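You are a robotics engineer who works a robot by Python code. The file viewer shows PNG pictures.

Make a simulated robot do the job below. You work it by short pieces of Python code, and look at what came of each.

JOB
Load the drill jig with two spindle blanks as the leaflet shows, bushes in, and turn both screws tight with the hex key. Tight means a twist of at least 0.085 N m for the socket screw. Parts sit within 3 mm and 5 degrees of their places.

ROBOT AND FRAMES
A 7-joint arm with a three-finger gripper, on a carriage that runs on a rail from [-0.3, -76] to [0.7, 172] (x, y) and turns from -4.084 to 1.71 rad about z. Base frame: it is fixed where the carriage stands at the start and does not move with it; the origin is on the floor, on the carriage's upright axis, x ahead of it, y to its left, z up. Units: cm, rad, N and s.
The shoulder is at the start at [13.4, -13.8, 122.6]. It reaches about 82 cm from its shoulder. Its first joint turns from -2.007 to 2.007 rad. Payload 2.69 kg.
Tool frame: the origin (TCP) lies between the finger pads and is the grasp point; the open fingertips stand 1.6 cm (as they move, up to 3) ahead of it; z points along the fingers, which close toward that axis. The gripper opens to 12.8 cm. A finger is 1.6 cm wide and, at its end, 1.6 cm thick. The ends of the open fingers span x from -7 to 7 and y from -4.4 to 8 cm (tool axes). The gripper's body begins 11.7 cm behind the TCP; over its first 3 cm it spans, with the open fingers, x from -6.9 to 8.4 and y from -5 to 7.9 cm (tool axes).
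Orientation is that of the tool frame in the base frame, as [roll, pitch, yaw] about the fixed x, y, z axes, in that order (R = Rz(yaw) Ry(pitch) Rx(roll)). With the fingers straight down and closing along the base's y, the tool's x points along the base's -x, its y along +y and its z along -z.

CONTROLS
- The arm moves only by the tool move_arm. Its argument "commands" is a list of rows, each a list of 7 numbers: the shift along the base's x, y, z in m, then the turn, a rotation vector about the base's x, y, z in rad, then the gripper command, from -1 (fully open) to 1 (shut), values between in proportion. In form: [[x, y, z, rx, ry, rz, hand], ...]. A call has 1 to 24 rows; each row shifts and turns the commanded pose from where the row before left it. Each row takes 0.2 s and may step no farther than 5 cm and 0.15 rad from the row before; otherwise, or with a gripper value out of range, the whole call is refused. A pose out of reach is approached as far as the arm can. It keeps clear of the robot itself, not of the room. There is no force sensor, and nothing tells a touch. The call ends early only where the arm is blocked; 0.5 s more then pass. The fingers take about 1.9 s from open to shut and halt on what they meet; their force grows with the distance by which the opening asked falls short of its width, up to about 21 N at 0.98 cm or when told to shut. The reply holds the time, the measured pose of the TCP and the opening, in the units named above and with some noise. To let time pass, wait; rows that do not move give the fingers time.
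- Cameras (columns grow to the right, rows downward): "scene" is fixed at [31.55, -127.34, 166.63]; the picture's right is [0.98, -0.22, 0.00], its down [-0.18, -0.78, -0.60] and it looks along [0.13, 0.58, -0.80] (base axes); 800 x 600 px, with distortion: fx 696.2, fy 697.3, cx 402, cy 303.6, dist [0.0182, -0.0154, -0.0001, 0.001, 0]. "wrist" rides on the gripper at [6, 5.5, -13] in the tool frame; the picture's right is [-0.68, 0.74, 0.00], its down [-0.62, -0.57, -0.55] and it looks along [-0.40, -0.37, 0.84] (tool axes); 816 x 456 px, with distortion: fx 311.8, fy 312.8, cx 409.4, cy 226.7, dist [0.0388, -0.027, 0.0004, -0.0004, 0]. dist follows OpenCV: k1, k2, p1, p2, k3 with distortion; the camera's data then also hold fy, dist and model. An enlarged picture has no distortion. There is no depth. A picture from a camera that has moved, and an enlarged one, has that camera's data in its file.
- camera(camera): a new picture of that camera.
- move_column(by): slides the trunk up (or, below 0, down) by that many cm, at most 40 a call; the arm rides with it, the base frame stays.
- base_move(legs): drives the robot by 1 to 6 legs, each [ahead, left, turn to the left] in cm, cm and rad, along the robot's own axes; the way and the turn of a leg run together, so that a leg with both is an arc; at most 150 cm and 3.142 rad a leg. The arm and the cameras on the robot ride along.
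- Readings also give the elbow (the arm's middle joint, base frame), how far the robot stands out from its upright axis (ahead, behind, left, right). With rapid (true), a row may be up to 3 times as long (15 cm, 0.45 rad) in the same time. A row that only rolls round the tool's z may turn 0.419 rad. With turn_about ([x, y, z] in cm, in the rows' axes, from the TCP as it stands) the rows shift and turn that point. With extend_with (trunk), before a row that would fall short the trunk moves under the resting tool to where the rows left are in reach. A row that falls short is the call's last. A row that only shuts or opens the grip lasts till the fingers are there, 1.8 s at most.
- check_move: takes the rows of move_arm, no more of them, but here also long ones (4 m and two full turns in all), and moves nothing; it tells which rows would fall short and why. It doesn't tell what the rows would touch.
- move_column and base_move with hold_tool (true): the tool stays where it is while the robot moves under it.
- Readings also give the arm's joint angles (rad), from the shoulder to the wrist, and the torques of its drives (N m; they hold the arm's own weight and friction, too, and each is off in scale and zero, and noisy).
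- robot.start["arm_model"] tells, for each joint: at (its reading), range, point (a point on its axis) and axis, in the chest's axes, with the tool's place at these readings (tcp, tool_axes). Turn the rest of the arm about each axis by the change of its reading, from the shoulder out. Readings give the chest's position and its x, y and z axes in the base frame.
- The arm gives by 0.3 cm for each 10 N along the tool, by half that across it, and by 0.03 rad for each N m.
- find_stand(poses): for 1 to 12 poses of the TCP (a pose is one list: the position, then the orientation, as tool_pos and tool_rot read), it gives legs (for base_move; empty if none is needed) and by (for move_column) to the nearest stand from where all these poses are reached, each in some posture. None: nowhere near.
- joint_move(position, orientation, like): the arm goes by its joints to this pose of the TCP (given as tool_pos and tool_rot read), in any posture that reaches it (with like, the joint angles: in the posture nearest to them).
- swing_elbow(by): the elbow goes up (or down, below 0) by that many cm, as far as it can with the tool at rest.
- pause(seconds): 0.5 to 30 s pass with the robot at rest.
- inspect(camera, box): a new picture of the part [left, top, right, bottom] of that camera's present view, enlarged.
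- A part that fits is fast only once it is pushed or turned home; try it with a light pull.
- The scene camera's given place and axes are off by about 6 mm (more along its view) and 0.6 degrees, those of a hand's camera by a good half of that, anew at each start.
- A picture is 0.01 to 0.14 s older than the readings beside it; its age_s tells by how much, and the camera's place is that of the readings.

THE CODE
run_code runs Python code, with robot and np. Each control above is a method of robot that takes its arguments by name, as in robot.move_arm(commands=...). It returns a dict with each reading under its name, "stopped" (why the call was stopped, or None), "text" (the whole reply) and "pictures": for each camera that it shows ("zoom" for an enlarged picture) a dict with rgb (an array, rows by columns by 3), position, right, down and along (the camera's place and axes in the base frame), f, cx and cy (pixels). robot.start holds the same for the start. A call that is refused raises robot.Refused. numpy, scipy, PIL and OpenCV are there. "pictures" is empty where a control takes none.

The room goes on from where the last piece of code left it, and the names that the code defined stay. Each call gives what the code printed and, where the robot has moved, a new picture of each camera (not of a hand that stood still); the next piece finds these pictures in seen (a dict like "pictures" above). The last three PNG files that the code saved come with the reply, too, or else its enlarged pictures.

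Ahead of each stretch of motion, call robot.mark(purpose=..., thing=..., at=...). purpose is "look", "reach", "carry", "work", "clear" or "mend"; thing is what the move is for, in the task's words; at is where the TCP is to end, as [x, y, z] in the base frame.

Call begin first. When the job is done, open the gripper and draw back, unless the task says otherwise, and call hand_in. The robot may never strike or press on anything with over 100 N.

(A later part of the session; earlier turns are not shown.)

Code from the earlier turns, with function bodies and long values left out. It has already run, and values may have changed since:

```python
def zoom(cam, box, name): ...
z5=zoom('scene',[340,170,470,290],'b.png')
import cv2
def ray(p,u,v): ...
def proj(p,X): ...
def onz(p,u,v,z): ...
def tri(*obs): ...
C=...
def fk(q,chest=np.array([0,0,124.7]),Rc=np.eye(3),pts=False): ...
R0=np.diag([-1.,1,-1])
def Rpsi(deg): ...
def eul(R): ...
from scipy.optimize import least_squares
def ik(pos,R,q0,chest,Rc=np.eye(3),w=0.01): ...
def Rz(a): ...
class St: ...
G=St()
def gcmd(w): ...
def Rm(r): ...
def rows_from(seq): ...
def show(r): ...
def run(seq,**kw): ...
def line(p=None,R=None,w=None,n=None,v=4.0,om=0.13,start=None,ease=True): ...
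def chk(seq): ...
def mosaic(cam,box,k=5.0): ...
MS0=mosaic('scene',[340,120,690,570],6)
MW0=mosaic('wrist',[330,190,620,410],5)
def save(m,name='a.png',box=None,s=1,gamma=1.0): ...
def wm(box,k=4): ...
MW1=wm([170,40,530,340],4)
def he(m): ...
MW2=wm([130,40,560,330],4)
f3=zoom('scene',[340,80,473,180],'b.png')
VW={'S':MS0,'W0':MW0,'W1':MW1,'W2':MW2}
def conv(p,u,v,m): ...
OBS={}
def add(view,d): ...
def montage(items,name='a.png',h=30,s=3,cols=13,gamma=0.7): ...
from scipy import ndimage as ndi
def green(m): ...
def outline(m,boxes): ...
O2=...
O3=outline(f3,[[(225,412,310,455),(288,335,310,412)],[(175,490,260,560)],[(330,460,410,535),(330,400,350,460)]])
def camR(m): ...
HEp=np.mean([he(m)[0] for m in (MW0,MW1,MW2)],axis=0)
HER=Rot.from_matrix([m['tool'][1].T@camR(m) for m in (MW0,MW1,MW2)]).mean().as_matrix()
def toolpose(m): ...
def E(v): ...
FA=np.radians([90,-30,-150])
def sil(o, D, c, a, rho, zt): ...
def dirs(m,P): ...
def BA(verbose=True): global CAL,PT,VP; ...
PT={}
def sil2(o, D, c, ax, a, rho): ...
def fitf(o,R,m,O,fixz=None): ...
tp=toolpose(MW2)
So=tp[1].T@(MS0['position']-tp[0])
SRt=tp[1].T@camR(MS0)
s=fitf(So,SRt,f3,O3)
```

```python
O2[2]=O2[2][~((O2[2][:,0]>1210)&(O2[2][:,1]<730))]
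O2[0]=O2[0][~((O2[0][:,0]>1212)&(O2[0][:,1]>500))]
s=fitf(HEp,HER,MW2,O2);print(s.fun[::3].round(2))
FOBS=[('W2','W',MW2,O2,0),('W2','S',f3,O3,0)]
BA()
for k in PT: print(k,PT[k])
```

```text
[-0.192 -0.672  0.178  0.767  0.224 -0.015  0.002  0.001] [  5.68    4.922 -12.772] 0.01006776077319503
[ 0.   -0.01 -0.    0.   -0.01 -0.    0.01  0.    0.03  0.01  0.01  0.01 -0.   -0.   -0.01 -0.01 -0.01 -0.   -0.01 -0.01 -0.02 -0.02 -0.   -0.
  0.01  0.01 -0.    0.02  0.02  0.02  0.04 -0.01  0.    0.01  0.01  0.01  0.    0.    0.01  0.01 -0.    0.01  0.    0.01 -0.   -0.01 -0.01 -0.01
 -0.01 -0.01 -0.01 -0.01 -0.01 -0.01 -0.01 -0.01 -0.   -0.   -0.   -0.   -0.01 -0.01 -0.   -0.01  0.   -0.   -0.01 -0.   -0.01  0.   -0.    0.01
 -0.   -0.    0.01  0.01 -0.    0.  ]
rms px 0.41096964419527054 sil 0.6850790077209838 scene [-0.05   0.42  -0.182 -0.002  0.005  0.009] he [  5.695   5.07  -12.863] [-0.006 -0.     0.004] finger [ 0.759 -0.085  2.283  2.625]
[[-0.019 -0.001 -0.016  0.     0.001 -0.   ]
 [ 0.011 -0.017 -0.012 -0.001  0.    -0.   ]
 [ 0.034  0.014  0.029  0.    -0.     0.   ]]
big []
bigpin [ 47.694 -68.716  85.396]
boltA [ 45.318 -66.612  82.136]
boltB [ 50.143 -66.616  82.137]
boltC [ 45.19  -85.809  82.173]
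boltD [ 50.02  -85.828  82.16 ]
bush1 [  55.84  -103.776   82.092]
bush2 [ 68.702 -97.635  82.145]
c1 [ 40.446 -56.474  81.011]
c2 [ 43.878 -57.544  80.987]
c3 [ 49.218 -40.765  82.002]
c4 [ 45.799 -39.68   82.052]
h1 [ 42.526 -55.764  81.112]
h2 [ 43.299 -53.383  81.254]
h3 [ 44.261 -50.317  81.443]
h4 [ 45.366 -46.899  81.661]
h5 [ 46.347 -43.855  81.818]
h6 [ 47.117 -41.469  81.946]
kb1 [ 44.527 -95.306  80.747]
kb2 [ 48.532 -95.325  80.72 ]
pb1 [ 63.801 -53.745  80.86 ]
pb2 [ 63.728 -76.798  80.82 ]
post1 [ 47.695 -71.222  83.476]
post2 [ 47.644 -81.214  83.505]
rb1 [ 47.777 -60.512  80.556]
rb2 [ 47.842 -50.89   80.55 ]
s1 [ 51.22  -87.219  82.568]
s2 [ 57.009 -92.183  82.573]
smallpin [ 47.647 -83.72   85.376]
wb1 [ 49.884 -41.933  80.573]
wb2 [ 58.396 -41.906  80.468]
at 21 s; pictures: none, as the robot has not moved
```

```python
LEVEL=[['boltA','boltB','boltC','boltD'],['kb1','kb2'],['pb1','pb2'],['rb1','rb2'],['wb1','wb2'],['post1','post2'],['s1','s2'],['bush1','bush2']]
from scipy.sparse import lil_matrix
def BA(verbose=True):
    global CAL,PT,VP
    names=sorted({k for v,k in OBS if sum(1 for vv,kk in OBS if kk==k)>1});wv=[v for v in VW if v[0]=='W']
    TP={v:toolpose(VW[v]) for v in wv};Sp=np.array(MS0['position']);SR=camR(MS0)
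    X0=[PT[k] if k in PT else tri(*[(VW[v],*uv) for (v,kk),uv in OBS.items() if kk==k])[0] for k in names]
    nf=1+max(f[4] for f in FOBS)
    x0=np.r_[np.zeros(12),[0.77,0.2],np.tile([2.3,2.9],nf),np.zeros(6*len(wv)),np.ravel(X0)];o1=14+2*nf;o2=o1+6*len(wv)
    def unpack(x):
        cams={'S':(Sp+x[:3],E(x[3:6])@SR)};hp=HEp+x[6:9];hR=E(x[9:12])@HER;tp={}
        for i,v in enumerate(wv):
            d=x[o1+6*i:o1+6*i+6];p=TP[v][0]+d[:3];R=E(d[3:])@TP[v][1];tp[v]=(p,R);cams[v]=(p+R@hp,R@hR)
        return cams,hp,hR,tp,dict(zip(names,x[o2:].reshape(-1,3)))
    keys=[k for k in OBS if k[1] in names];cache={}
    def f(x,parts=False):
        cams,hp,hR,tp,P=unpack(x);r1=[]
        for v,k in keys:
            m=VW[v];o,R=cams['S' if v[0]=='S' else v];d=R.T@(P[k]-o);r1.append((np.array([m['cx'],m['cy']])+m['f']*d[:2]/d[2]-OBS[(v,k)])/1.0)
        r2=[]
        for n,(v,c,m,O,j) in enumerate(FOBS):
            if c=='W': o,R=hp,hR
            else: o=tp[v][1].T@(cams['S'][0]-tp[v][0]);R=tp[v][1].T@cams['S'][1]
            key=(n,o.tobytes(),R.tobytes(),x[12:14].tobytes(),x[14+2*j:16+2*j].tobytes())
            if key not in cache:
                cache[key]=np.concatenate([sil(o,dirs(m,O[i][::3])@R.T,x[14+2*j]*np.array([np.cos(FA[i]),np.sin(FA[i])]),x[12],x[13],x[15+2*j])/(0.02 if c=='W' else 0.04) for i in range(3) if len(O[i])])
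            r2.append(cache[key])
        r2=np.concatenate(r2)
        lv=[(P[a][2]-P[g[0]][2])/0.01 for g in LEVEL if all(a in P for a in g) for a in g[1:]]
        pr=np.r_[x[:3]/0.6,x[3:6]/0.01,x[6:9]/0.35,x[9:12]/0.006,(x[12]-0.77)/0.005,(x[13]-0.2)/0.02,lv,(x[o1:o2].reshape(-1,6)/np.array([.04]*3+[.0012]*3)).ravel()]
        if parts: return np.array(r1),r2,pr
        return np.r_[np.ravel(r1),r2,pr]
    s=least_squares(f,x0,loss='soft_l1',f_scale=2,x_scale='jac',max_nfev=20);x=s.x
    cams,hp,hR,tp,P=unpack(x);PT.update(P);CAL=dict(S=cams['S'],hp=hp,hR=hR,a=x[12],rho=x[13],fin=x[14:o1].reshape(-1,2));VP={v:(cams[v],tp[v]) for v in wv}
    for v in wv: VW[v]['fit']=cams[v];VW[v]['tfit']=tp[v]
    r1,r2,pr=f(x,True)
    if verbose:
        print('rms px',r1.std(),'sil',r2.std(),'scene',x[:6],'he',hp,x[9:12],'finger',x[12:o1]);print(x[o1:o2].reshape(-1,6)[-6:])
        print('big',[(k,e.round(1)) for k,e in zip(keys,r1) if np.abs(e).max()>2.5])
def cc(m):
    m=dict(m)
    if np.linalg.norm(np.array(m['position'])-MS0['position'])<0.1: o,R=CAL['S']
    elif 'fit' in m: o,R=m['fit']
    else:
        if 'tool' in m: p,Rt=toolpose(m)
        else: Rt=camR(m)@HER.T;p=m['position']-Rt@HEp
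        o,R=p+Rt@CAL['hp'],Rt@CAL['hR']
    m.update(position=o,right=R[:,0],down=R[:,1],along=R[:,2]);return m
BA()
for k in PT: print(k,PT[k])
for k in ['bl1a','bl1b','bl2a','bl2b']:
    a,b=C[k];print(k,tri((cc(a[0]),*a[1:]),(cc(b[0]),*b[1:])))
```

```text
rms px 0.7918746003752402 sil 0.8194771875980498 scene [-0.368  0.032 -0.059 -0.     0.004  0.006] he [  5.83    5.262 -12.954] [-0.    -0.001  0.004] finger [0.774 0.205 2.328 2.96 ]
[[-0.075  0.065  0.024  0.005  0.001 -0.003]
 [ 0.083  0.013  0.014  0.003 -0.002 -0.003]
 [ 0.118  0.088  0.157  0.001 -0.002 -0.002]]
big [(('S', 'bush2'), array([ 3. , -0.5])), (('W2', 'boltA'), array([ 0.2, -3.2])), (('W2', 'pb1'), array([-1.6, -3.3]))]
bigpin [ 47.708 -68.804  85.37 ]
boltA [ 45.318 -66.7    82.151]
boltB [ 50.165 -66.714  82.148]
boltC [ 45.138 -85.976  82.153]
boltD [ 49.982 -86.013  82.152]
bush1 [  55.738 -104.04    82.14 ]
bush2 [ 68.731 -97.916  82.141]
c1 [ 40.452 -56.481  80.98 ]
c2 [ 43.906 -57.571  80.959]
c3 [ 49.338 -40.649  81.899]
c4 [ 45.887 -39.549  81.958]
h1 [ 42.548 -55.772  81.078]
h2 [ 43.334 -53.372  81.208]
h3 [ 44.311 -50.283  81.387]
h4 [ 45.435 -46.837  81.59 ]
h5 [ 46.433 -43.768  81.738]
h6 [ 47.215 -41.36   81.859]
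kb1 [ 44.437 -95.509  80.758]
kb2 [ 48.452 -95.543  80.757]
pb1 [ 63.981 -53.777  80.817]
pb2 [ 63.78  -76.971  80.817]
post1 [ 47.696 -71.334  83.485]
post2 [ 47.617 -81.369  83.487]
rb1 [ 47.822 -60.548  80.516]
rb2 [ 47.916 -50.871  80.516]
s1 [ 51.181 -87.413  82.579]
s2 [ 56.967 -92.405  82.579]
smallpin [ 47.602 -83.898  85.39 ]
wb1 [ 50.025 -41.824  80.419]
wb2 [ 58.573 -41.84   80.417]
bl1a (array([ 46.005, -57.689,  82.099]), [0.064, 0.064])
bl1b (array([ 49.709, -57.733,  82.063]), [0.049, 0.049])
bl2a (array([ 46.036, -54.06 ,  82.058]), [0.058, 0.058])
bl2b (array([ 49.726, -54.104,  82.022]), [0.016, 0.016])
at 21 s; pictures: none, as the robot has not moved
```

```python
def silf(o,D,i,r,zt,tilt,a,rho):
    e=np.array([np.cos(FA[i]),np.sin(FA[i]),0]);return sil2(o,D,r*e+[0,0,zt],np.array([0,0,np.cos(tilt)])+np.sin(tilt)*e,a,rho)
def fitf2(o,R,m,O):
    def f(x):
        return np.concatenate([silf(o+x[:3],dirs(m,O[i])@(E(x[5:8])@R).T,i,2.28,2.95,x[8],x[3],x[4]) for i in range(3)]+[x[5:8]*2])
    s=least_squares(f,[0,0,0,0.8,0.2,0,0,0,0]);print(s.x,o+s.x[:3],s.fun.std());return s
s=fitf2(HEp,HER,MW2,O2);s=fitf2(So,SRt,f3,O3)
FS=FOBS;FOBS=[('W2','W',MW2,[O2[0][:1],[],[]],0)];BA()
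for k in ['boltA','boltC','kb1','pb1','h1','h6','rb1','bush2']: print(k,PT[k])
FOBS=FS
```

```text
[-0.197 -0.541  0.085  0.774  0.28  -0.009  0.004  0.003 -0.018] [  5.675   5.054 -12.864] 0.007896675446227894
[ -9.197  10.034  17.38    0.51  -13.864  -0.068   0.081  -0.044   0.657] [  4.688 -70.    -53.494] 0.14449103940943275
rms px 0.47948002255233313 sil 0.0 scene [-0.446  0.153 -0.022 -0.001  0.002  0.008] he [  5.791   5.35  -12.924] [-0.004 -0.001  0.007] finger [0.77  0.2   2.522 2.844]
[[-0.108  0.042  0.     0.002  0.001  0.001]
 [ 0.012 -0.038 -0.012  0.    -0.     0.001]
 [ 0.057 -0.007  0.011 -0.    -0.001  0.001]]
big []
boltA [ 45.243 -66.544  82.128]
boltC [ 45.091 -85.829  82.13 ]
kb1 [ 44.409 -95.366  80.721]
pb1 [ 63.823 -53.651  80.851]
h1 [ 42.463 -55.641  81.075]
h6 [ 47.087 -41.299  81.94 ]
rb1 [ 47.728 -60.417  80.525]
bush2 [ 68.674 -97.721  82.13 ]
at 21 s; pictures: none, as the robot has not moved
```

```python
robot.mark(purpose='reach',thing='spindle blank',at=[47.85,-58.05,84.6])
r=run(line([47.85,-58.05,88.3],R=R0,w=3.0,v=3.5))
MW3=wm([200,70,560,330],4);VW['W3']=MW3;print(he(MW3))
save(MW3,'a.png',gamma=0.8)
f4=zoom('scene',[345,170,478,290],'b.png')
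```

```text
t 22.1 pos [ 48.13 -57.99  88.29] cmd [ 47.85 -58.05  88.3 ] drot [0.002 0.001 0.003] w 2.95 stopped None
  q [-0.546  0.229  0.55   2.19  -0.112  0.466  0.19 ] tau [ -0.45  -0.75 -12.11  -1.91   0.44   0.3    0.03] elbow [36.04, -61.87, 136.34] chest [-0.36, -75.6, 113.55]
(array([  6.149,   5.456, -12.885]), array([[-0.676, -0.615, -0.405],
       [ 0.737, -0.565, -0.371],
       [-0.001, -0.55 ,  0.835]]))
at 22 s; pictures: scene, wrist, a.png, b.png
```

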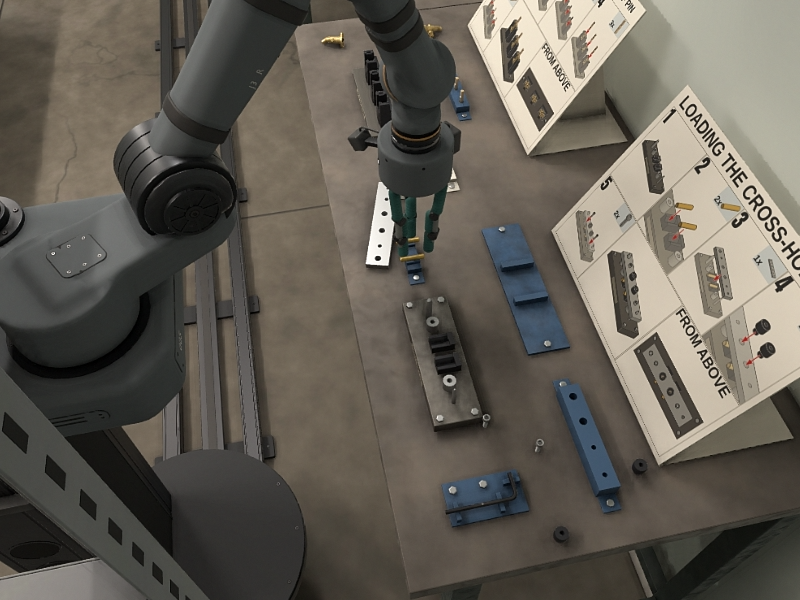

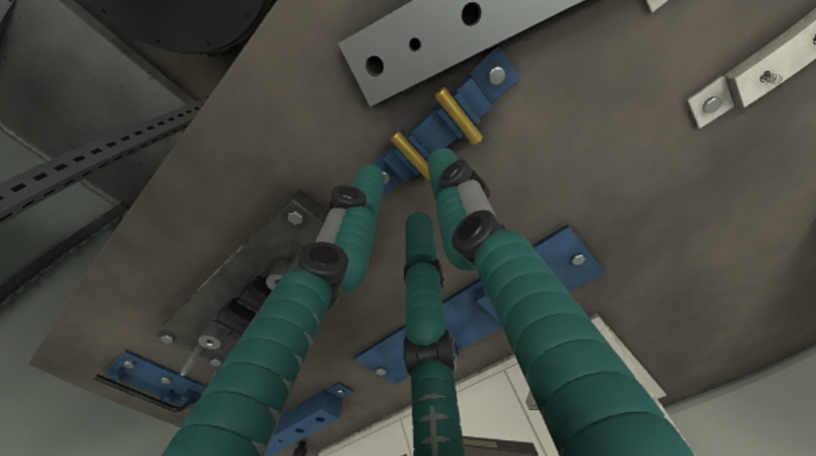

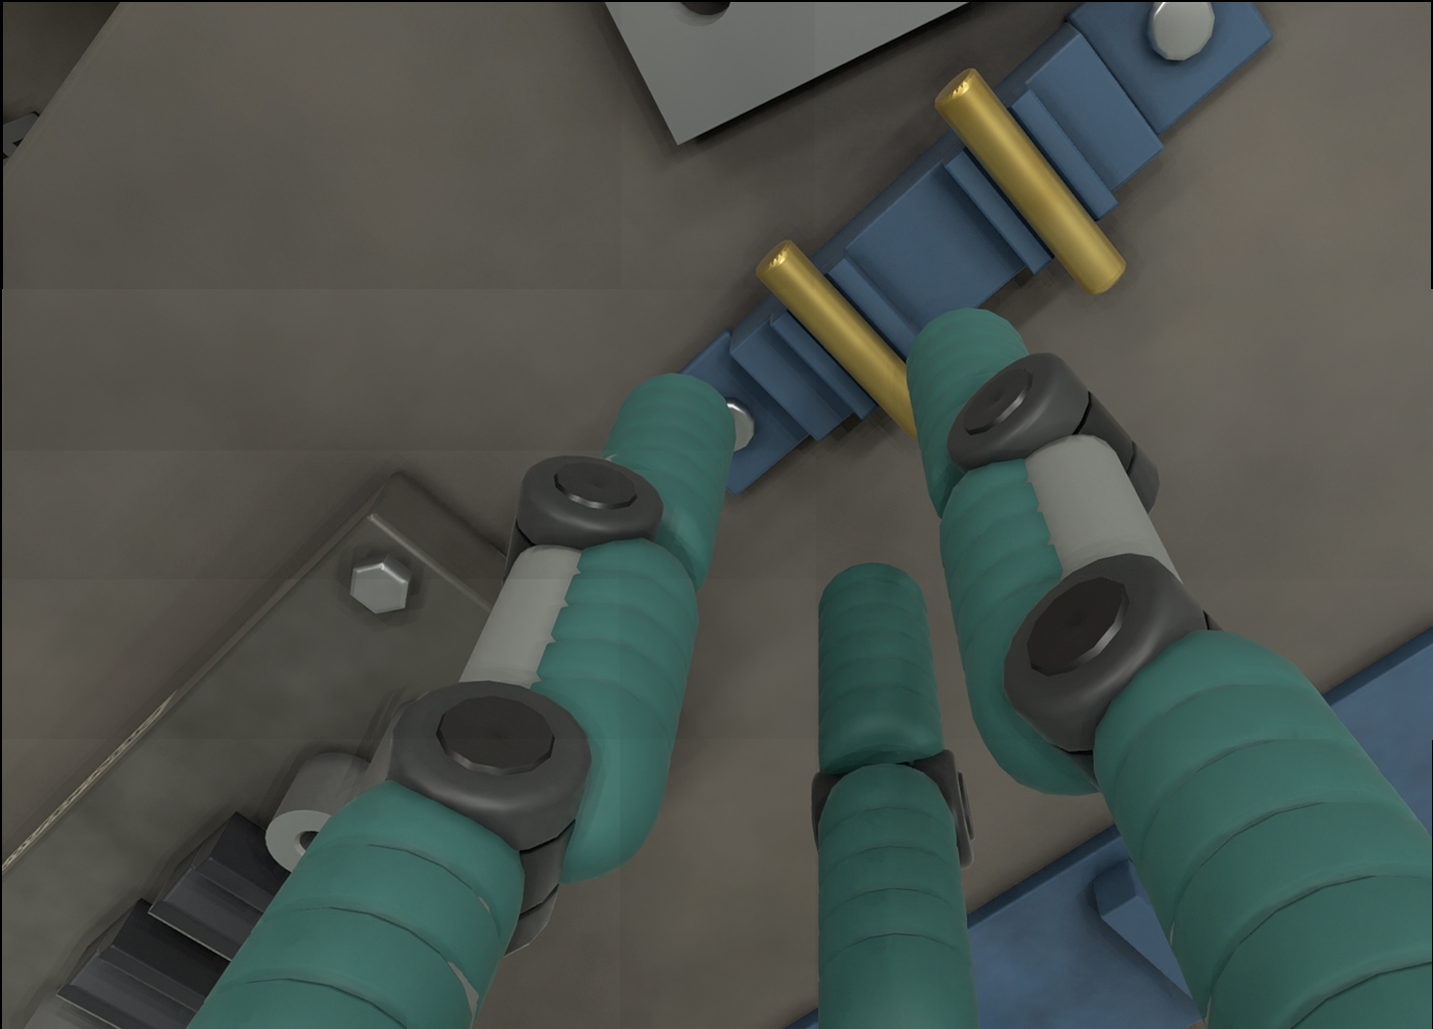

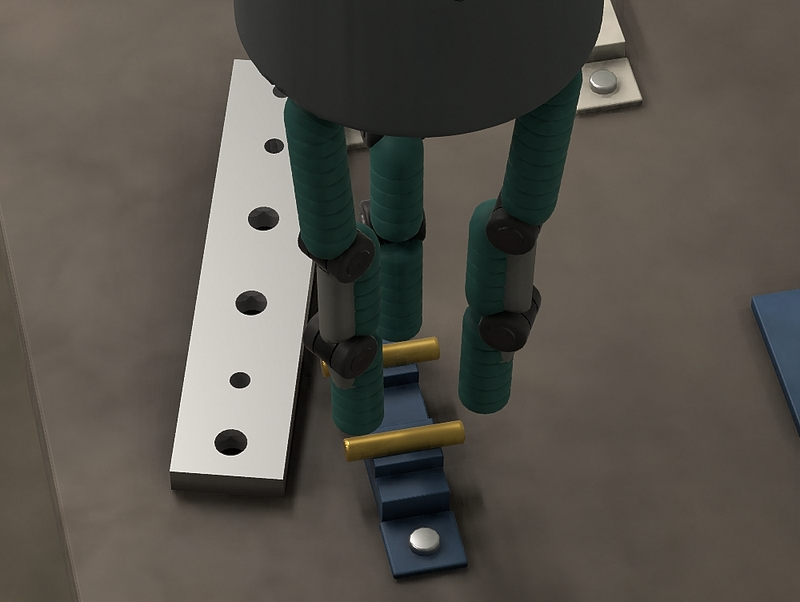

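```python
print(G.last['pictures'].keys(),[ (k,v['position'],v['age_s']) for k,v in G.last['pictures'].items()],MW3['position'])
print(fk(np.array(G.last['joint angles']),np.array([-0.3,-75.65,113.55]))[0])
MW3=wm([90,0,740,400],3);VW['W3']=MW3
def predict(m,names=None):
    c=cc(m);out={}
    for k in (names or PT):
        if (PT[k]-c['position'])@c['along']<1: continue
        uv=proj(c,PT[k])
        if 10<uv[0]<m['rgb'].shape[1]-10 and 10<uv[1]<m['rgb'].shape[0]-10 and m['rgb'][int(uv[1]),int(uv[0])].sum()>0 and not green({'rgb':m['rgb'][int(uv[1])-5:int(uv[1])+6,int(uv[0])-5:int(uv[0])+6]})[5,5]: out[k]=uv
    return out
pr=predict(MW3);print({k:v.round(0) for k,v in pr.items()})
montage([(MW3,uv,k) for k,uv in pr.items()],h=40,s=3,cols=6)
```

```text
dict_keys([]) [] [ 41.98 -52.57 101.19]
[ 47.897 -57.986  88.117]
{'boltA': array([627., 660.]), 'boltB': array([781., 777.]), 'boltC': array([ 254., 1015.]), 'boltD': array([ 397., 1084.]), 'c1': array([756., 149.]), 'c2': array([851., 330.]), 'h1': array([863., 212.]), 'h2': array([982., 149.]), 'h3': array([1149.,   60.]), 'kb1': array([ 140., 1090.]), 'kb2': array([ 250., 1137.]), 'pb1': array([1468.,  783.]), 'pb2': array([ 884., 1115.]), 'post2': array([ 379., 1023.]), 'rb2': array([1225.,  242.]), 'smallpin': array([ 300., 1118.]), 'wb2': array([1863.,  327.])}
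at 22 s; pictures: a.png
```

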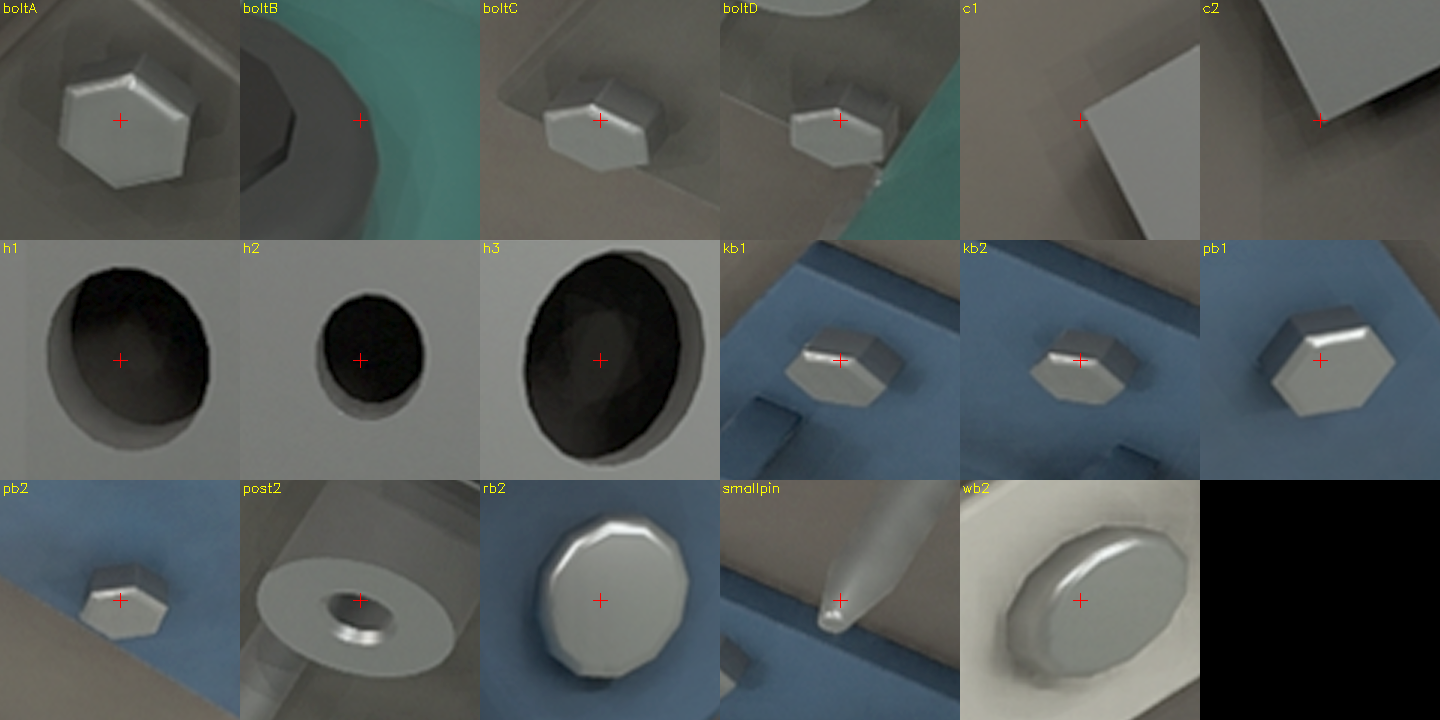

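```python
def addm(view,pr,d,h=40,s=3):
    add(view,{k:pr[k]+(np.array(xy,float)%(2*h*s)-h*s)/s for k,xy in d.items()})
addm('W3',pr,dict(boltA=(125,132),boltC=(597,138),boltD=(836,139),c1=(1083,114),c2=(1323,122),h1=(128,359),h2=(370,356),h3=(615,357),kb1=(836,379),kb2=(1078,379),pb1=(1333,373),pb2=(124,614),post2=(357,617),rb2=(617,601),smallpin=(831,622),wb2=(1112,604)))
O4=outline(f4,[[(385,325,430,345),(415,260,430,325)],[(325,400,392,445)],[(450,365,520,420),(452,320,468,365)]])
FOBS=[('W2','W',MW2,O2,0),('W2','S',f3,O3,0),('W3','S',f4,O4,0)]
def toolpose(m):
    R2=camR(m)@HER.T;p2=m['position']-R2@HEp
    return p2,R2
HEp=np.array([5.95,5.55,-12.93])
def BA(verbose=True,sp=0.05,sr=0.001):
    global CAL,PT,VP
    names=sorted({k for v,k in OBS if sum(1 for vv,kk in OBS if kk==k)>1});wv=[v for v in VW if v[0]=='W']
    TP={v:toolpose(VW[v]) for v in wv};Sp=np.array(MS0['position']);SR=camR(MS0)
    X0=[PT[k] if k in PT else tri(*[(cc(VW[v]),*uv) for (v,kk),uv in OBS.items() if kk==k])[0] for k in names]
    nf=1+max(f[4] for f in FOBS)
    x0=np.r_[np.zeros(12),[0.77,0.25,0,0,0,0],np.tile([2.3,2.9,0],nf),np.zeros(6*len(wv)),np.ravel(X0)];o1=18+3*nf;o2=o1+6*len(wv)
    def unpack(x):
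        cams={'S':(Sp+x[:3],E(x[3:6])@SR)};hp=HEp+x[6:9];hR=E(x[9:12])@HER;tp={}
        for i,v in enumerate(wv):
            d=x[o1+6*i:o1+6*i+6];p=TP[v][0]+d[:3];R=E(d[3:])@TP[v][1];tp[v]=(p,R);cams[v]=(p+R@hp,R@hR)
        return cams,hp,hR,tp,dict(zip(names,x[o2:].reshape(-1,3)))
    keys=[k for k in OBS if k[1] in names];cache={}
    def f(x,parts=False):
        cams,hp,hR,tp,P=unpack(x);r1=[]
        for v,k in keys:
            m=VW[v];o,R=cams['S' if v[0]=='S' else v];d=R.T@(P[k]-o);r1.append((np.array([m['cx'],m['cy']])+m['f']*(1+x[14 if v[0]=='S' else 15])*d[:2]/d[2]-OBS[(v,k)])/1.0)
        r2=[]
        for n,(v,c,m,O,j) in enumerate(FOBS):
            if c=='W': o,R=hp,hR
            else: o=tp[v][1].T@(cams['S'][0]-tp[v][0]);R=tp[v][1].T@cams['S'][1]
            fp=x[18+3*j:21+3*j];key=(n,o.tobytes(),R.tobytes(),x[12:16].tobytes(),fp.tobytes())
            if key not in cache:
                mm=dict(m);mm['f']=m['f']*(1+x[14 if c=='S' else 15])
                cache[key]=np.concatenate([silf(o,dirs(mm,O[i][::3])@R.T,i,*fp,x[12],x[13])/(0.02 if c=='W' else 0.04) for i in range(3) if len(O[i])])
            r2.append(cache[key])
        r2=np.concatenate(r2)
        lv=[(P[a][2]-P[g[0]][2])/0.01 for g in LEVEL if all(a in P for a in g) for a in g[1:]]
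        pr=np.r_[x[:3]/0.6,x[3:6]/0.01,x[6:9]/0.35,x[9:12]/0.006,(x[12]-0.77)/0.01,(x[13]-0.25)/0.05,x[14:18]/FSIG,lv,(x[o1:o2].reshape(-1,6)/np.array([sp]*3+[sr]*3)).ravel()]
        if parts: return np.array(r1),r2,pr
        return np.r_[np.ravel(r1),r2,pr]
    s=least_squares(f,x0,loss='soft_l1',f_scale=2,x_scale='jac',max_nfev=20);x=s.x
    cams,hp,hR,tp,P=unpack(x);PT.update(P);CAL=dict(S=cams['S'],hp=hp,hR=hR,a=x[12],rho=x[13],fin=x[18:o1].reshape(-1,3),fS=1+x[14],fW=1+x[15])
    for v in wv: VW[v]['fit']=cams[v];VW[v]['tfit']=tp[v]
    r1,r2,pr=f(x,True)
    if verbose:
        print('cost',s.cost,'rms px',r1.std(),'sil',r2.std(),'scene',x[:6],'he',hp,x[9:12],'finger',x[12:14],x[18:o1],'df %',x[14:16]*100);print(x[o1:o2].reshape(-1,6)[-6:])
        print('big',[(k,e.round(1)) for k,e in zip(keys,r1) if np.abs(e).max()>2.5])
FSIG=1e-5;BA();print(PT['post2'],PT['rb1'],PT['bush2'])
FSIG=5e-3;BA();print(PT['post2'],PT['rb1'],PT['bush2'])
```

```text
cost 186.95079020222738 rms px 0.8836224114037284 sil 0.9548949004817712 scene [-0.374 -0.005 -0.031 -0.     0.003  0.007] he [  5.822   5.28  -12.88 ] [ 0.001 -0.002  0.005] finger [0.774 0.003] [ 2.31   2.821 -0.017] df % [-0.  0.]
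[[-0.199  0.154  0.001  0.004  0.001 -0.   ]
 [-0.021  0.043  0.054  0.002  0.001 -0.002]
 [-0.     0.119  0.118  0.002 -0.001 -0.003]
 [ 0.01   0.041 -0.09   0.005 -0.001 -0.003]]
big [(('S', 'h1'), array([-3. , -0.4])), (('S', 'h2'), array([-2.7, -0.5])), (('S', 'h3'), array([-3. , -0.3])), (('S', 'c2'), array([-3.1, -0.4])), (('S', 'wb2'), array([-2.8, -1.9])), (('W3', 'c1'), array([0.9, 2.7]))]
[ 47.6   -81.363  83.479] [ 47.796 -60.508  80.481] [ 68.691 -97.89   82.144]
cost 69.57278841697442 rms px 0.48202315141091107 sil 0.6437748192686977 scene [ 0.081  0.033  0.451 -0.003  0.007  0.009] he [  5.639   5.091 -12.785] [-0.004  0.001  0.005] finger [0.762 0.08 ] [ 2.265  2.693 -0.026] df % [ 0.272 -0.263]
[[-0.066  0.016 -0.009  0.001 -0.     0.002]
 [-0.017 -0.066  0.029 -0.001  0.     0.001]
 [ 0.01  -0.001  0.079  0.     0.    -0.001]
 [ 0.001  0.037 -0.092  0.001 -0.    -0.001]]
big []
[ 47.683 -81.333  83.495] [ 47.813 -60.56   80.544] [ 68.809 -97.848  82.145]
at 22 s; pictures: none, as the robot has not moved
```

```python
def dirs(m,P):
    d=np.c_[(P[:,0]-m['cx'])/m['f'],(P[:,1]-m['cy'])/m.get('fy',m['f']),np.ones(len(P))];return d/np.linalg.norm(d,axis=1)[:,None]
def intr(m,k): return dict(f=m['f']*(1+k[0]),fy=m['f']*(1+k[1]),cx=m['cx']+m['f']*k[2],cy=m['cy']+m['f']*k[3])
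BAX={}
def BA(verbose=True,sp=0.05,sr=0.001):
    global CAL,PT
    names=sorted({k for v,k in OBS if sum(1 for vv,kk in OBS if kk==k)>1});wv=[v for v in VW if v[0]=='W']
    TP={v:toolpose(VW[v]) for v in wv};Sp=np.array(MS0['position']);SR=camR(MS0)
    X0=[PT[k] if k in PT else tri(*[(cc(VW[v]),*uv) for (v,kk),uv in OBS.items() if kk==k])[0] for k in names]
    nf=1+max(f[4] for f in FOBS);o0=22
    x0=np.r_[BAX.get('g',np.r_[np.zeros(12),0.77,0.25,np.zeros(8)]),np.ravel([BAX.get(('f',j),FIN0.get(j,[2.3,2.9,0])) for j in range(nf)]),np.ravel([BAX.get(v,np.zeros(6)) for v in wv]),np.ravel(X0)];o1=o0+3*nf;o2=o1+6*len(wv)
    def unpack(x):
        cams={'S':(Sp+x[:3],E(x[3:6])@SR)};hp=HEp+x[6:9];hR=E(x[9:12])@HER;tp={}
        D=x[o1:o2].reshape(-1,6);Es=E(D[:,3:])
        for i,v in enumerate(wv):
            p=TP[v][0]+D[i,:3];R=Es[i]@TP[v][1];tp[v]=(p,R);cams[v]=(p+R@hp,R@hR)
        return cams,hp,hR,tp,x[o2:].reshape(-1,3)
    keys=[k for v in VW for k in OBS if k[0]==v and k[1] in names];cache={};ix={k:i for i,k in enumerate(names)}
    byv={v:([ix[k[1]] for k in keys if k[0]==v],np.array([OBS[k] for k in keys if k[0]==v])) for v in VW}
    def f(x,parts=False):
        cams,hp,hR,tp,P=unpack(x);r1=[];KK={'S':x[14:18],'W':x[18:22]}
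        for v,(I,UV) in byv.items():
            if not I: continue
            m=intr(VW[v],KK[v[0]]);o,R=cams['S' if v[0]=='S' else v];d=(P[I]-o)@R
            r1.append(np.c_[m['cx']+m['f']*d[:,0]/d[:,2],m['cy']+m['fy']*d[:,1]/d[:,2]]-UV)
        r1=np.vstack(r1);r2=[]
        for n,(v,c,m,O,j) in enumerate(FOBS):
            if c=='W': o,R=hp,hR
            else: o=tp[v][1].T@(cams['S'][0]-tp[v][0]);R=tp[v][1].T@cams['S'][1]
            fp=x[o0+3*j:o0+3+3*j];key=(n,o.tobytes(),R.tobytes(),x[12:14].tobytes(),KK[c].tobytes(),fp.tobytes())
            if key not in cache:
                mm=intr(m,KK[c])
                cache[key]=np.concatenate([silf(o,dirs(mm,O[i][::3])@R.T,i,*fp,x[12],x[13])/(0.02 if c=='W' else 0.04) for i in range(3) if len(O[i])])
            r2.append(cache[key])
        r2=np.concatenate(r2)
        lv=[(P[ix[a]][2]-P[ix[g[0]]][2])/0.01 for g in LEVEL if all(a in ix for a in g) for a in g[1:]]
        pr=np.r_[x[:3]/0.6,x[3:6]/0.01,x[6:9]/0.35,x[9:12]/0.006,(x[12]-0.77)/0.01,(x[13]-0.25)/0.05,x[14:22]/0.004,lv,(x[o1:o2].reshape(-1,6)/np.array([sp]*3+[sr]*3)).ravel()]
        if parts: return r1,r2,pr
        return np.r_[np.ravel(r1),r2,pr]
    s=least_squares(f,x0,loss='soft_l1',f_scale=2,x_scale='jac',max_nfev=20);x=s.x
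    cams,hp,hR,tp,P=unpack(x);PT.update(dict(zip(names,P)));CAL=dict(S=cams['S'],hp=hp,hR=hR,a=x[12],rho=x[13],fin=x[o0:o1].reshape(-1,3),KS=x[14:18],KW=x[18:22])
    BAX['g']=x[:o0]
    for j in range(nf): BAX[('f',j)]=CAL['fin'][j]
    for i,v in enumerate(wv): VW[v]['fit']=cams[v];VW[v]['tfit']=tp[v];BAX[v]=x[o1+6*i:o1+6*i+6]
    r1,r2,pr=f(x,True)
    if verbose:
        print('cost',round(s.cost,1),'rms px',r1.std().round(2),'sil',r2.std().round(2),'scene',x[:6],'he',hp,x[9:12],'finger',x[12:14],x[o0:o1],'K %',x[14:22]*100);print(x[o1:o2].reshape(-1,6)[-5:])
        print('big',[(k,e.round(1)) for k,e in zip(keys,r1) if np.abs(e).max()>2.5])
FIN0={}
def cc(m):
    if m.get('cc'): return m
    m=dict(m);K=CAL['KW']
    if np.linalg.norm(np.array(m['position'])-MS0['position'])<0.1: o,R=CAL['S'];K=CAL['KS']
    elif 'fit' in m: o,R=m['fit']
    else:
        p,Rt=toolpose(m);o,R=p+Rt@CAL['hp'],Rt@CAL['hR']
    m.update(intr(m,K));m.update(position=o,right=R[:,0],down=R[:,1],along=R[:,2],cc=True);return m
BA()
for k in PT: print(k,PT[k])
print(MW3['tfit'][0],toolpose(MW3)[0])
```

```text
cost 82.8 rms px 0.56 sil 0.62 scene [-0.257 -0.023 -0.084 -0.     0.003  0.004] he [  5.768   5.246 -12.831] [ 0.    -0.002  0.005] finger [ 0.769 -0.005] [ 2.28   2.686 -0.029] K % [-0.144  0.033  0.279 -0.006 -0.185  0.951  0.116 -0.096]
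[[-0.095  0.099 -0.009  0.001  0.     0.001]
 [-0.049  0.047  0.015 -0.     0.     0.001]
 [ 0.069  0.02   0.042  0.001  0.001 -0.001]
 [ 0.052  0.002 -0.116  0.001 -0.    -0.001]]
big [(('S', 'wb2'), array([-3. , -1.1]))]
bigpin [ 47.741 -68.843  85.374]
boltA [ 45.36  -66.729  82.171]
boltB [ 50.198 -66.767  82.169]
boltC [ 45.165 -86.026  82.175]
boltD [ 50.004 -86.061  82.173]
bush1 [  55.788 -104.086   82.093]
bush2 [ 68.758 -97.963  82.092]
c1 [ 40.509 -56.567  81.062]
c2 [ 43.94  -57.645  81.017]
c3 [ 49.357 -40.809  82.022]
c4 [ 45.937 -39.737  82.102]
h1 [ 42.6   -55.854  81.148]
h2 [ 43.378 -53.465  81.291]
h3 [ 44.359 -50.397  81.472]
h4 [ 45.481 -46.963  81.691]
h5 [ 46.473 -43.912  81.85 ]
h6 [ 47.251 -41.521  81.981]
kb1 [ 44.46  -95.558  80.798]
kb2 [ 48.477 -95.59   80.795]
pb1 [ 64.004 -53.808  80.76 ]
pb2 [ 63.837 -77.005  80.76 ]
post1 [ 47.726 -71.378  83.492]
post2 [ 47.638 -81.411  83.494]
rb1 [ 47.853 -60.624  80.562]
rb2 [ 47.947 -50.963  80.562]
s1 [ 51.211 -87.452  82.565]
s2 [ 57.011 -92.453  82.565]
smallpin [ 47.614 -83.943  85.406]
wb1 [ 50.043 -41.98   80.52 ]
wb2 [ 58.516 -41.934  80.516]
[ 48.009 -58.091  88.145] [ 47.957 -58.093  88.261]
at 22 s; pictures: none, as the robot has not moved
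```

```python
def subpix(m,P):
    # move outline points onto the half-way edge of the greenness profile
    im=m['rgb'].astype(np.float32);gn=im[...,1]-im[...,0]
    g=ndi.gaussian_filter(green(m).astype(np.float32),3);gy,gx=np.gradient(g);out=[]
    for u,v in P:
        n=-np.array([gx[int(v),int(u)],gy[int(v),int(u)]]);n/=np.linalg.norm(n)+1e-9
        t=np.linspace(-5,5,41);pr=ndi.map_coordinates(gn,[v+t*n[1],u+t*n[0]],order=1)
        a,b=pr[:6].mean(),pr[-6:].mean()
        if a-b<8: continue
        k=np.where(pr<(a+b)/2)[0][0]
        out.append([u+t[k]*n[0],v+t[k]*n[1],t[k]])
    out=np.array(out);print(len(out),out[:,2].mean());return out[:,:2]
O2s=[subpix(MW2,P) for P in O2];O3s=[subpix(f3,P) for P in O3];O4s=[subpix(f4,P) for P in O4]
FOBS=[('W2','W',MW2,O2s,0),('W2','S',f3,O3s,0),('W3','S',f4,O4s,0)]
BAX.clear()
for i in range(3): BA()
for k in ['rb1','rb2','post1','post2','bush2','pb1','kb1']: print(k,PT[k])
```

```text
67 1.3246268656716418
61 0.44672131147540983
101 1.636138613861386
36 2.0972222222222223
36 2.0208333333333335
54 2.185185185185185
25 2.16
16 2.03125
40 2.0625
cost 134.3 rms px 0.87 sil 0.64 scene [-0.277 -0.004 -0.115 -0.     0.004  0.003] he [  5.878   5.336 -12.908] [ 0.001 -0.002  0.003] finger [ 0.803 -0.029] [ 2.316  2.814 -0.022] K % [-1.187  0.004  0.233  0.011  0.04   1.032  0.106 -0.159]
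[[-0.182  0.092  0.035  0.001  0.     0.   ]
 [-0.039  0.052  0.091  0.001  0.001 -0.   ]
 [ 0.04   0.038  0.105  0.001 -0.    -0.002]
 [ 0.055 -0.035 -0.086  0.002 -0.001 -0.002]]
big [(('S', 'wb2'), array([-6.7, -3. ]))]
cost 116.3 rms px 0.79 sil 0.57 scene [-0.272 -0.007 -0.116 -0.     0.004  0.003] he [  5.863   5.324 -12.9  ] [ 0.001 -0.002  0.003] finger [ 0.801 -0.008] [ 2.309  2.784 -0.024] K % [-1.053 -0.028  0.233  0.012  0.01   1.06   0.104 -0.167]
[[-0.201  0.103  0.033  0.001  0.     0.001]
 [-0.051  0.06   0.083  0.001  0.001 -0.   ]
 [ 0.043  0.038  0.083  0.001  0.    -0.002]
 [ 0.051 -0.028 -0.1    0.002 -0.001 -0.002]]
big [(('S', 'wb2'), array([-5.9, -2.3]))]
cost 43.6 rms px 0.48 sil 0.33 scene [ 0.161  0.284  0.301 -0.007  0.007  0.008] he [  5.664   5.113 -12.836] [-0.003 -0.     0.005] finger [0.788 0.263] [ 2.264  2.784 -0.024] K % [ 0.223  0.009  0.182  0.301 -0.167 -0.037  0.08   0.09 ]
[[ 0.002  0.025 -0.028  0.     0.     0.001]
 [-0.027 -0.058  0.027 -0.001  0.     0.001]
 [ 0.019 -0.011  0.084  0.     0.001 -0.001]
 [ 0.004  0.038 -0.087  0.    -0.001 -0.001]]
big []
rb1 [ 47.81  -60.55   80.636]
rb2 [ 47.871 -50.921  80.636]
post1 [ 47.73  -71.275  83.567]
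post2 [ 47.678 -81.293  83.568]
bush2 [ 68.782 -97.803  82.198]
pb1 [ 63.844 -53.791  80.91 ]
kb1 [ 44.555 -95.454  80.821]
at 22 s; pictures: none, as the robot has not moved
```

```python
BA(False);BA()
def yellow(m):
    im=cv2.GaussianBlur(m['rgb'].astype(np.float32),(0,0),0.8);R_,G_,B_=im[...,0],im[...,1],im[...,2]
    return (R_-B_)/(R_+B_+10)>0.22
def contour(mask,near,excl=None,step=2):
    lab,n=ndi.label(mask);d=ndi.distance_transform_edt(lab==0,return_indices=True)[1];l=lab[d[0][int(near[1]),int(near[0])],d[1][int(near[1]),int(near[0])]]
    mk=ndi.binary_fill_holes(lab==l).astype(np.uint8);cs,_=cv2.findContours(mk,cv2.RETR_EXTERNAL,cv2.CHAIN_APPROX_NONE);P=max(cs,key=len)[:,0]
    if excl is not None: P=P[~ndi.binary_dilation(excl,iterations=5)[P[:,1],P[:,0]]]
    return P[::step].astype(float)
def silcyl(c,P,ctr,ax,L,a,rho=0.05,rng=3):
    D=dirs(c,P)@np.array([c['right'],c['down'],c['along']]);o=c['position'];t0=(ctr-o)@D.T;T=t0[:,None]+np.linspace(-rng,rng,401)[None];X=o+T[...,None]*D[:,None,:]-ctr
    z=X@ax;dr=np.linalg.norm(X-z[...,None]*ax,axis=-1)-(a-rho);dz=np.abs(z)-(L/2-rho)
    return (np.hypot(np.maximum(dr,0),np.maximum(dz,0))+np.minimum(np.maximum(dr,dz),0)-rho).min(1)
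def axis(yaw,el): return np.array([np.cos(yaw)*np.cos(el),np.sin(yaw)*np.cos(el),np.sin(el)])
def fitblank(views,c0,yaw=0):
    V=[]
    for m in views:
        c=cc(m);V.append((c,contour(yellow(m),proj(c,c0),green(m))))
    f=lambda x:np.concatenate([silcyl(c,P,x[:3],axis(x[3],x[4]),x[5],x[6]) for c,P in V])
    s=least_squares(f,np.r_[c0,yaw,0,3.8,0.35],loss='soft_l1',f_scale=0.02);print('blank',s.x,s.fun.std().round(3));return s.x
B1=fitblank([z5,MW3,MW0],[47.85,-57.6,82]);B2=fitblank([z5,MW3,MW1],[47.85,-54,82])
save(MW3,'a.png',box=(860,200,1320,560),s=3,gamma=0.7)
c=cc(MS0);uv=proj(c,[47.85,-56,81.5]).astype(int);print(uv);bx=(uv[0]-150,uv[1]-170,uv[0]+150,uv[1]+170);save(MS0,'b.png',box=bx,s=3,gamma=0.7)
uv=proj(c,[47.7,-76.3,83]).astype(int);bx2=(uv[0]-140,uv[1]-140,uv[0]+140,uv[1]+140);save(MS0,'c.png',box=bx2,s=4,gamma=0.5);print(bx,bx2)
```

```text
cost 43.6 rms px 0.48 sil 0.33 scene [ 0.161  0.284  0.301 -0.007  0.007  0.008] he [  5.664   5.113 -12.836] [-0.003 -0.     0.005] finger [0.788 0.263] [ 2.264  2.784 -0.024] K % [ 0.223  0.009  0.182  0.301 -0.167 -0.037  0.08   0.09 ]
[[ 0.002  0.025 -0.028  0.     0.     0.001]
 [-0.027 -0.058  0.027 -0.001  0.     0.001]
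 [ 0.019 -0.011  0.084  0.     0.001 -0.001]
 [ 0.004  0.038 -0.087  0.    -0.001 -0.001]]
big []
blank [ 47.808 -57.525  81.967  -0.012   0.001   3.799   0.35 ] 0.016
blank [ 47.827 -53.917  81.962  -0.01   -0.003   3.786   0.347] 0.018
[422 793]
(np.int64(272), np.int64(623), np.int64(572), np.int64(963)) (np.int64(463), np.int64(1251), np.int64(743), np.int64(1531))
at 22 s; pictures: a.png, b.png, c.png
```

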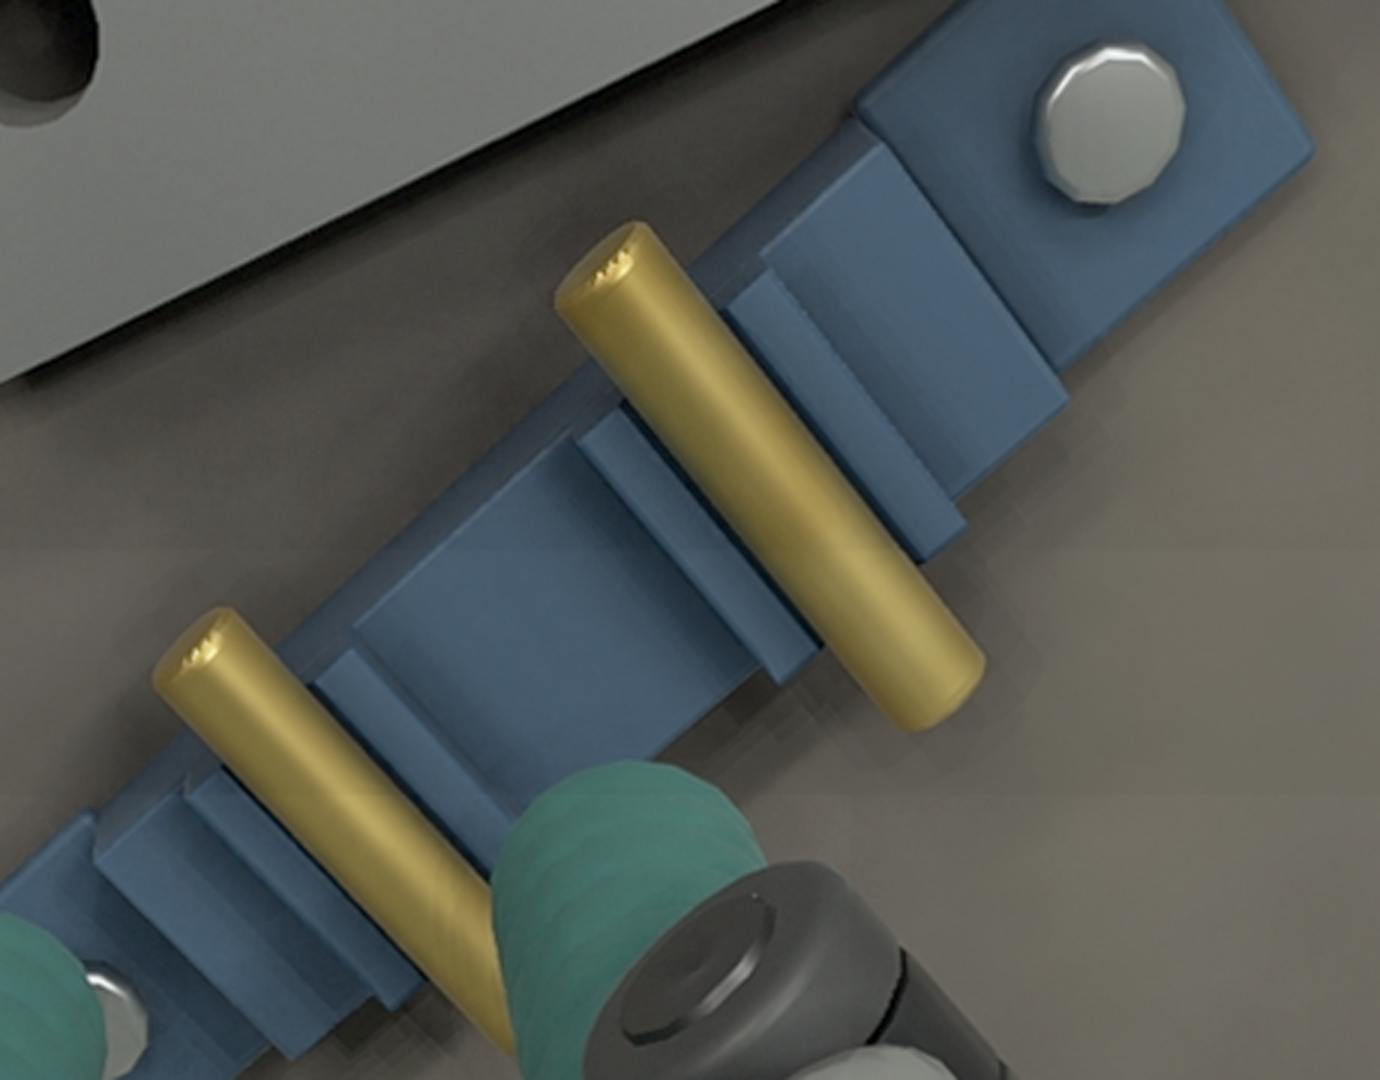

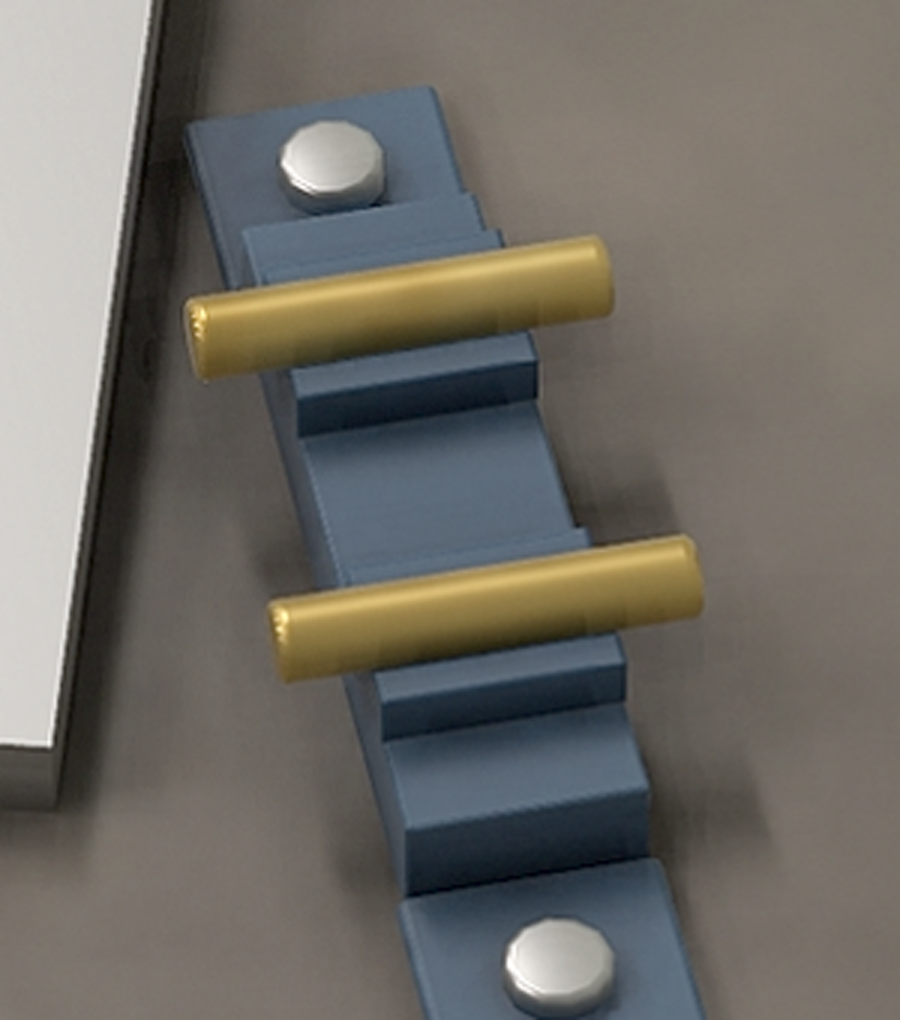

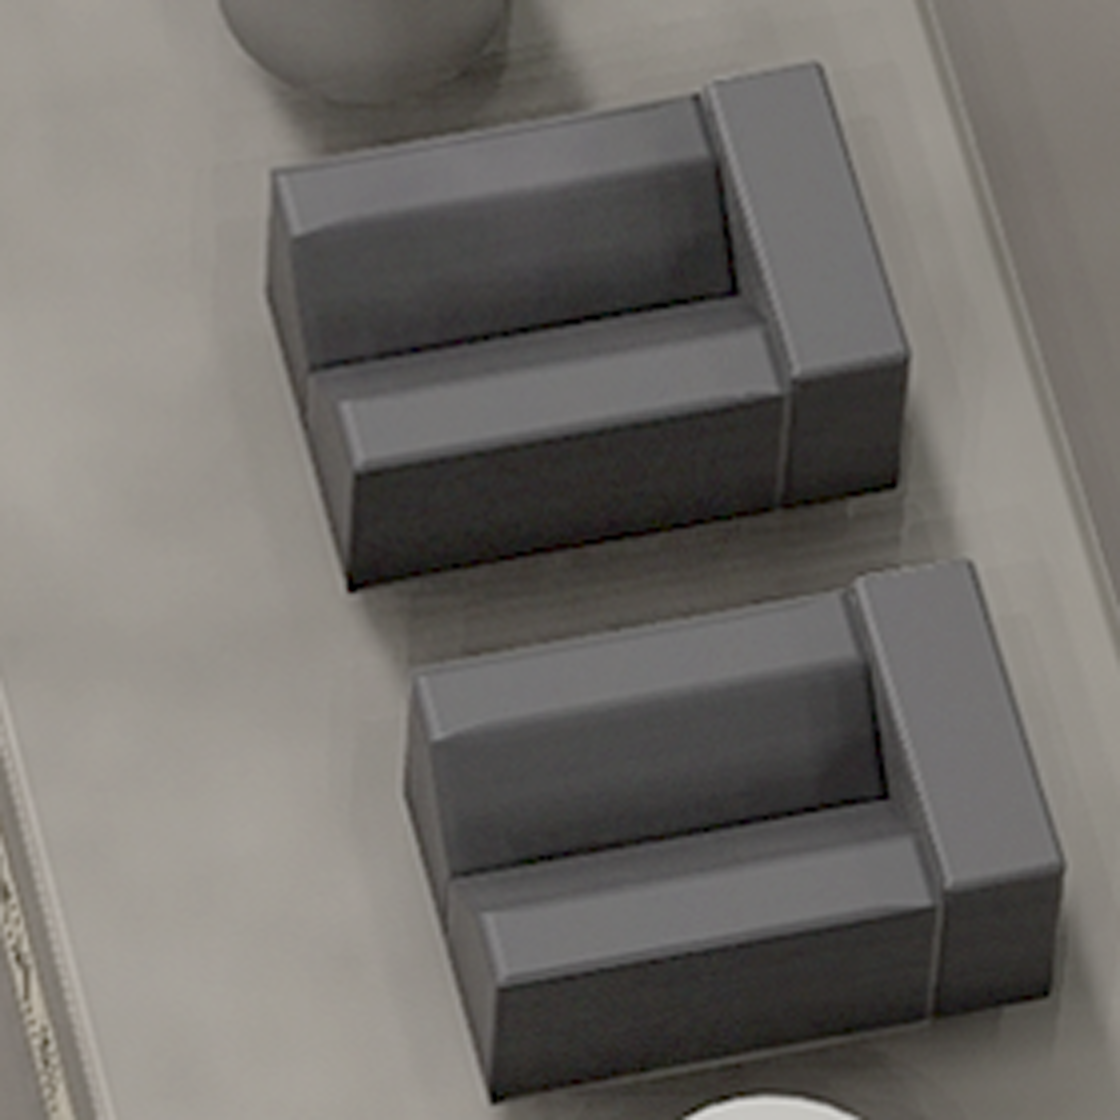

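```python
cS=cc(MS0);c3=cc(MW3);c1=cc(MW1)
def U(box,s,u,v): return (box[0]+(u+0.5)/s-0.5,box[1]+(v+0.5)/s-0.5)
bw=(860,200)
for a,b in [((186,795),(383,708)),((578,441),(298,400)),((781,685),(537,361)),((95,855),(407,828))]:
    print(tri((c3,*U(bw,3,*a)),(cS,*U(bx,3,*b))))
uv=proj(c1,[47.7,-76.3,83]).astype(int);b1=(uv[0]-110,uv[1]-100,uv[0]+110,uv[1]+100);save(MW1,'a.png',box=b1,s=5,gamma=0.5)
uv=proj(c3,[47.2,-76.3,83]).astype(int);b3=(uv[0]-110,uv[1]-100,uv[0]+110,uv[1]+100);save(MW3,'b.png',box=b3,s=5,gamma=0.5)
```

```text
(array([ 46.704, -58.308,  81.782]), [0.011, 0.011])
(array([ 46.719, -54.709,  81.85 ]), [0.01, 0.01])
(array([ 48.913, -54.721,  81.853]), [0.004, 0.004])
(array([ 46.703, -59.264,  81.257]), [0.017, 0.017])
at 22 s; pictures: a.png, b.png
```

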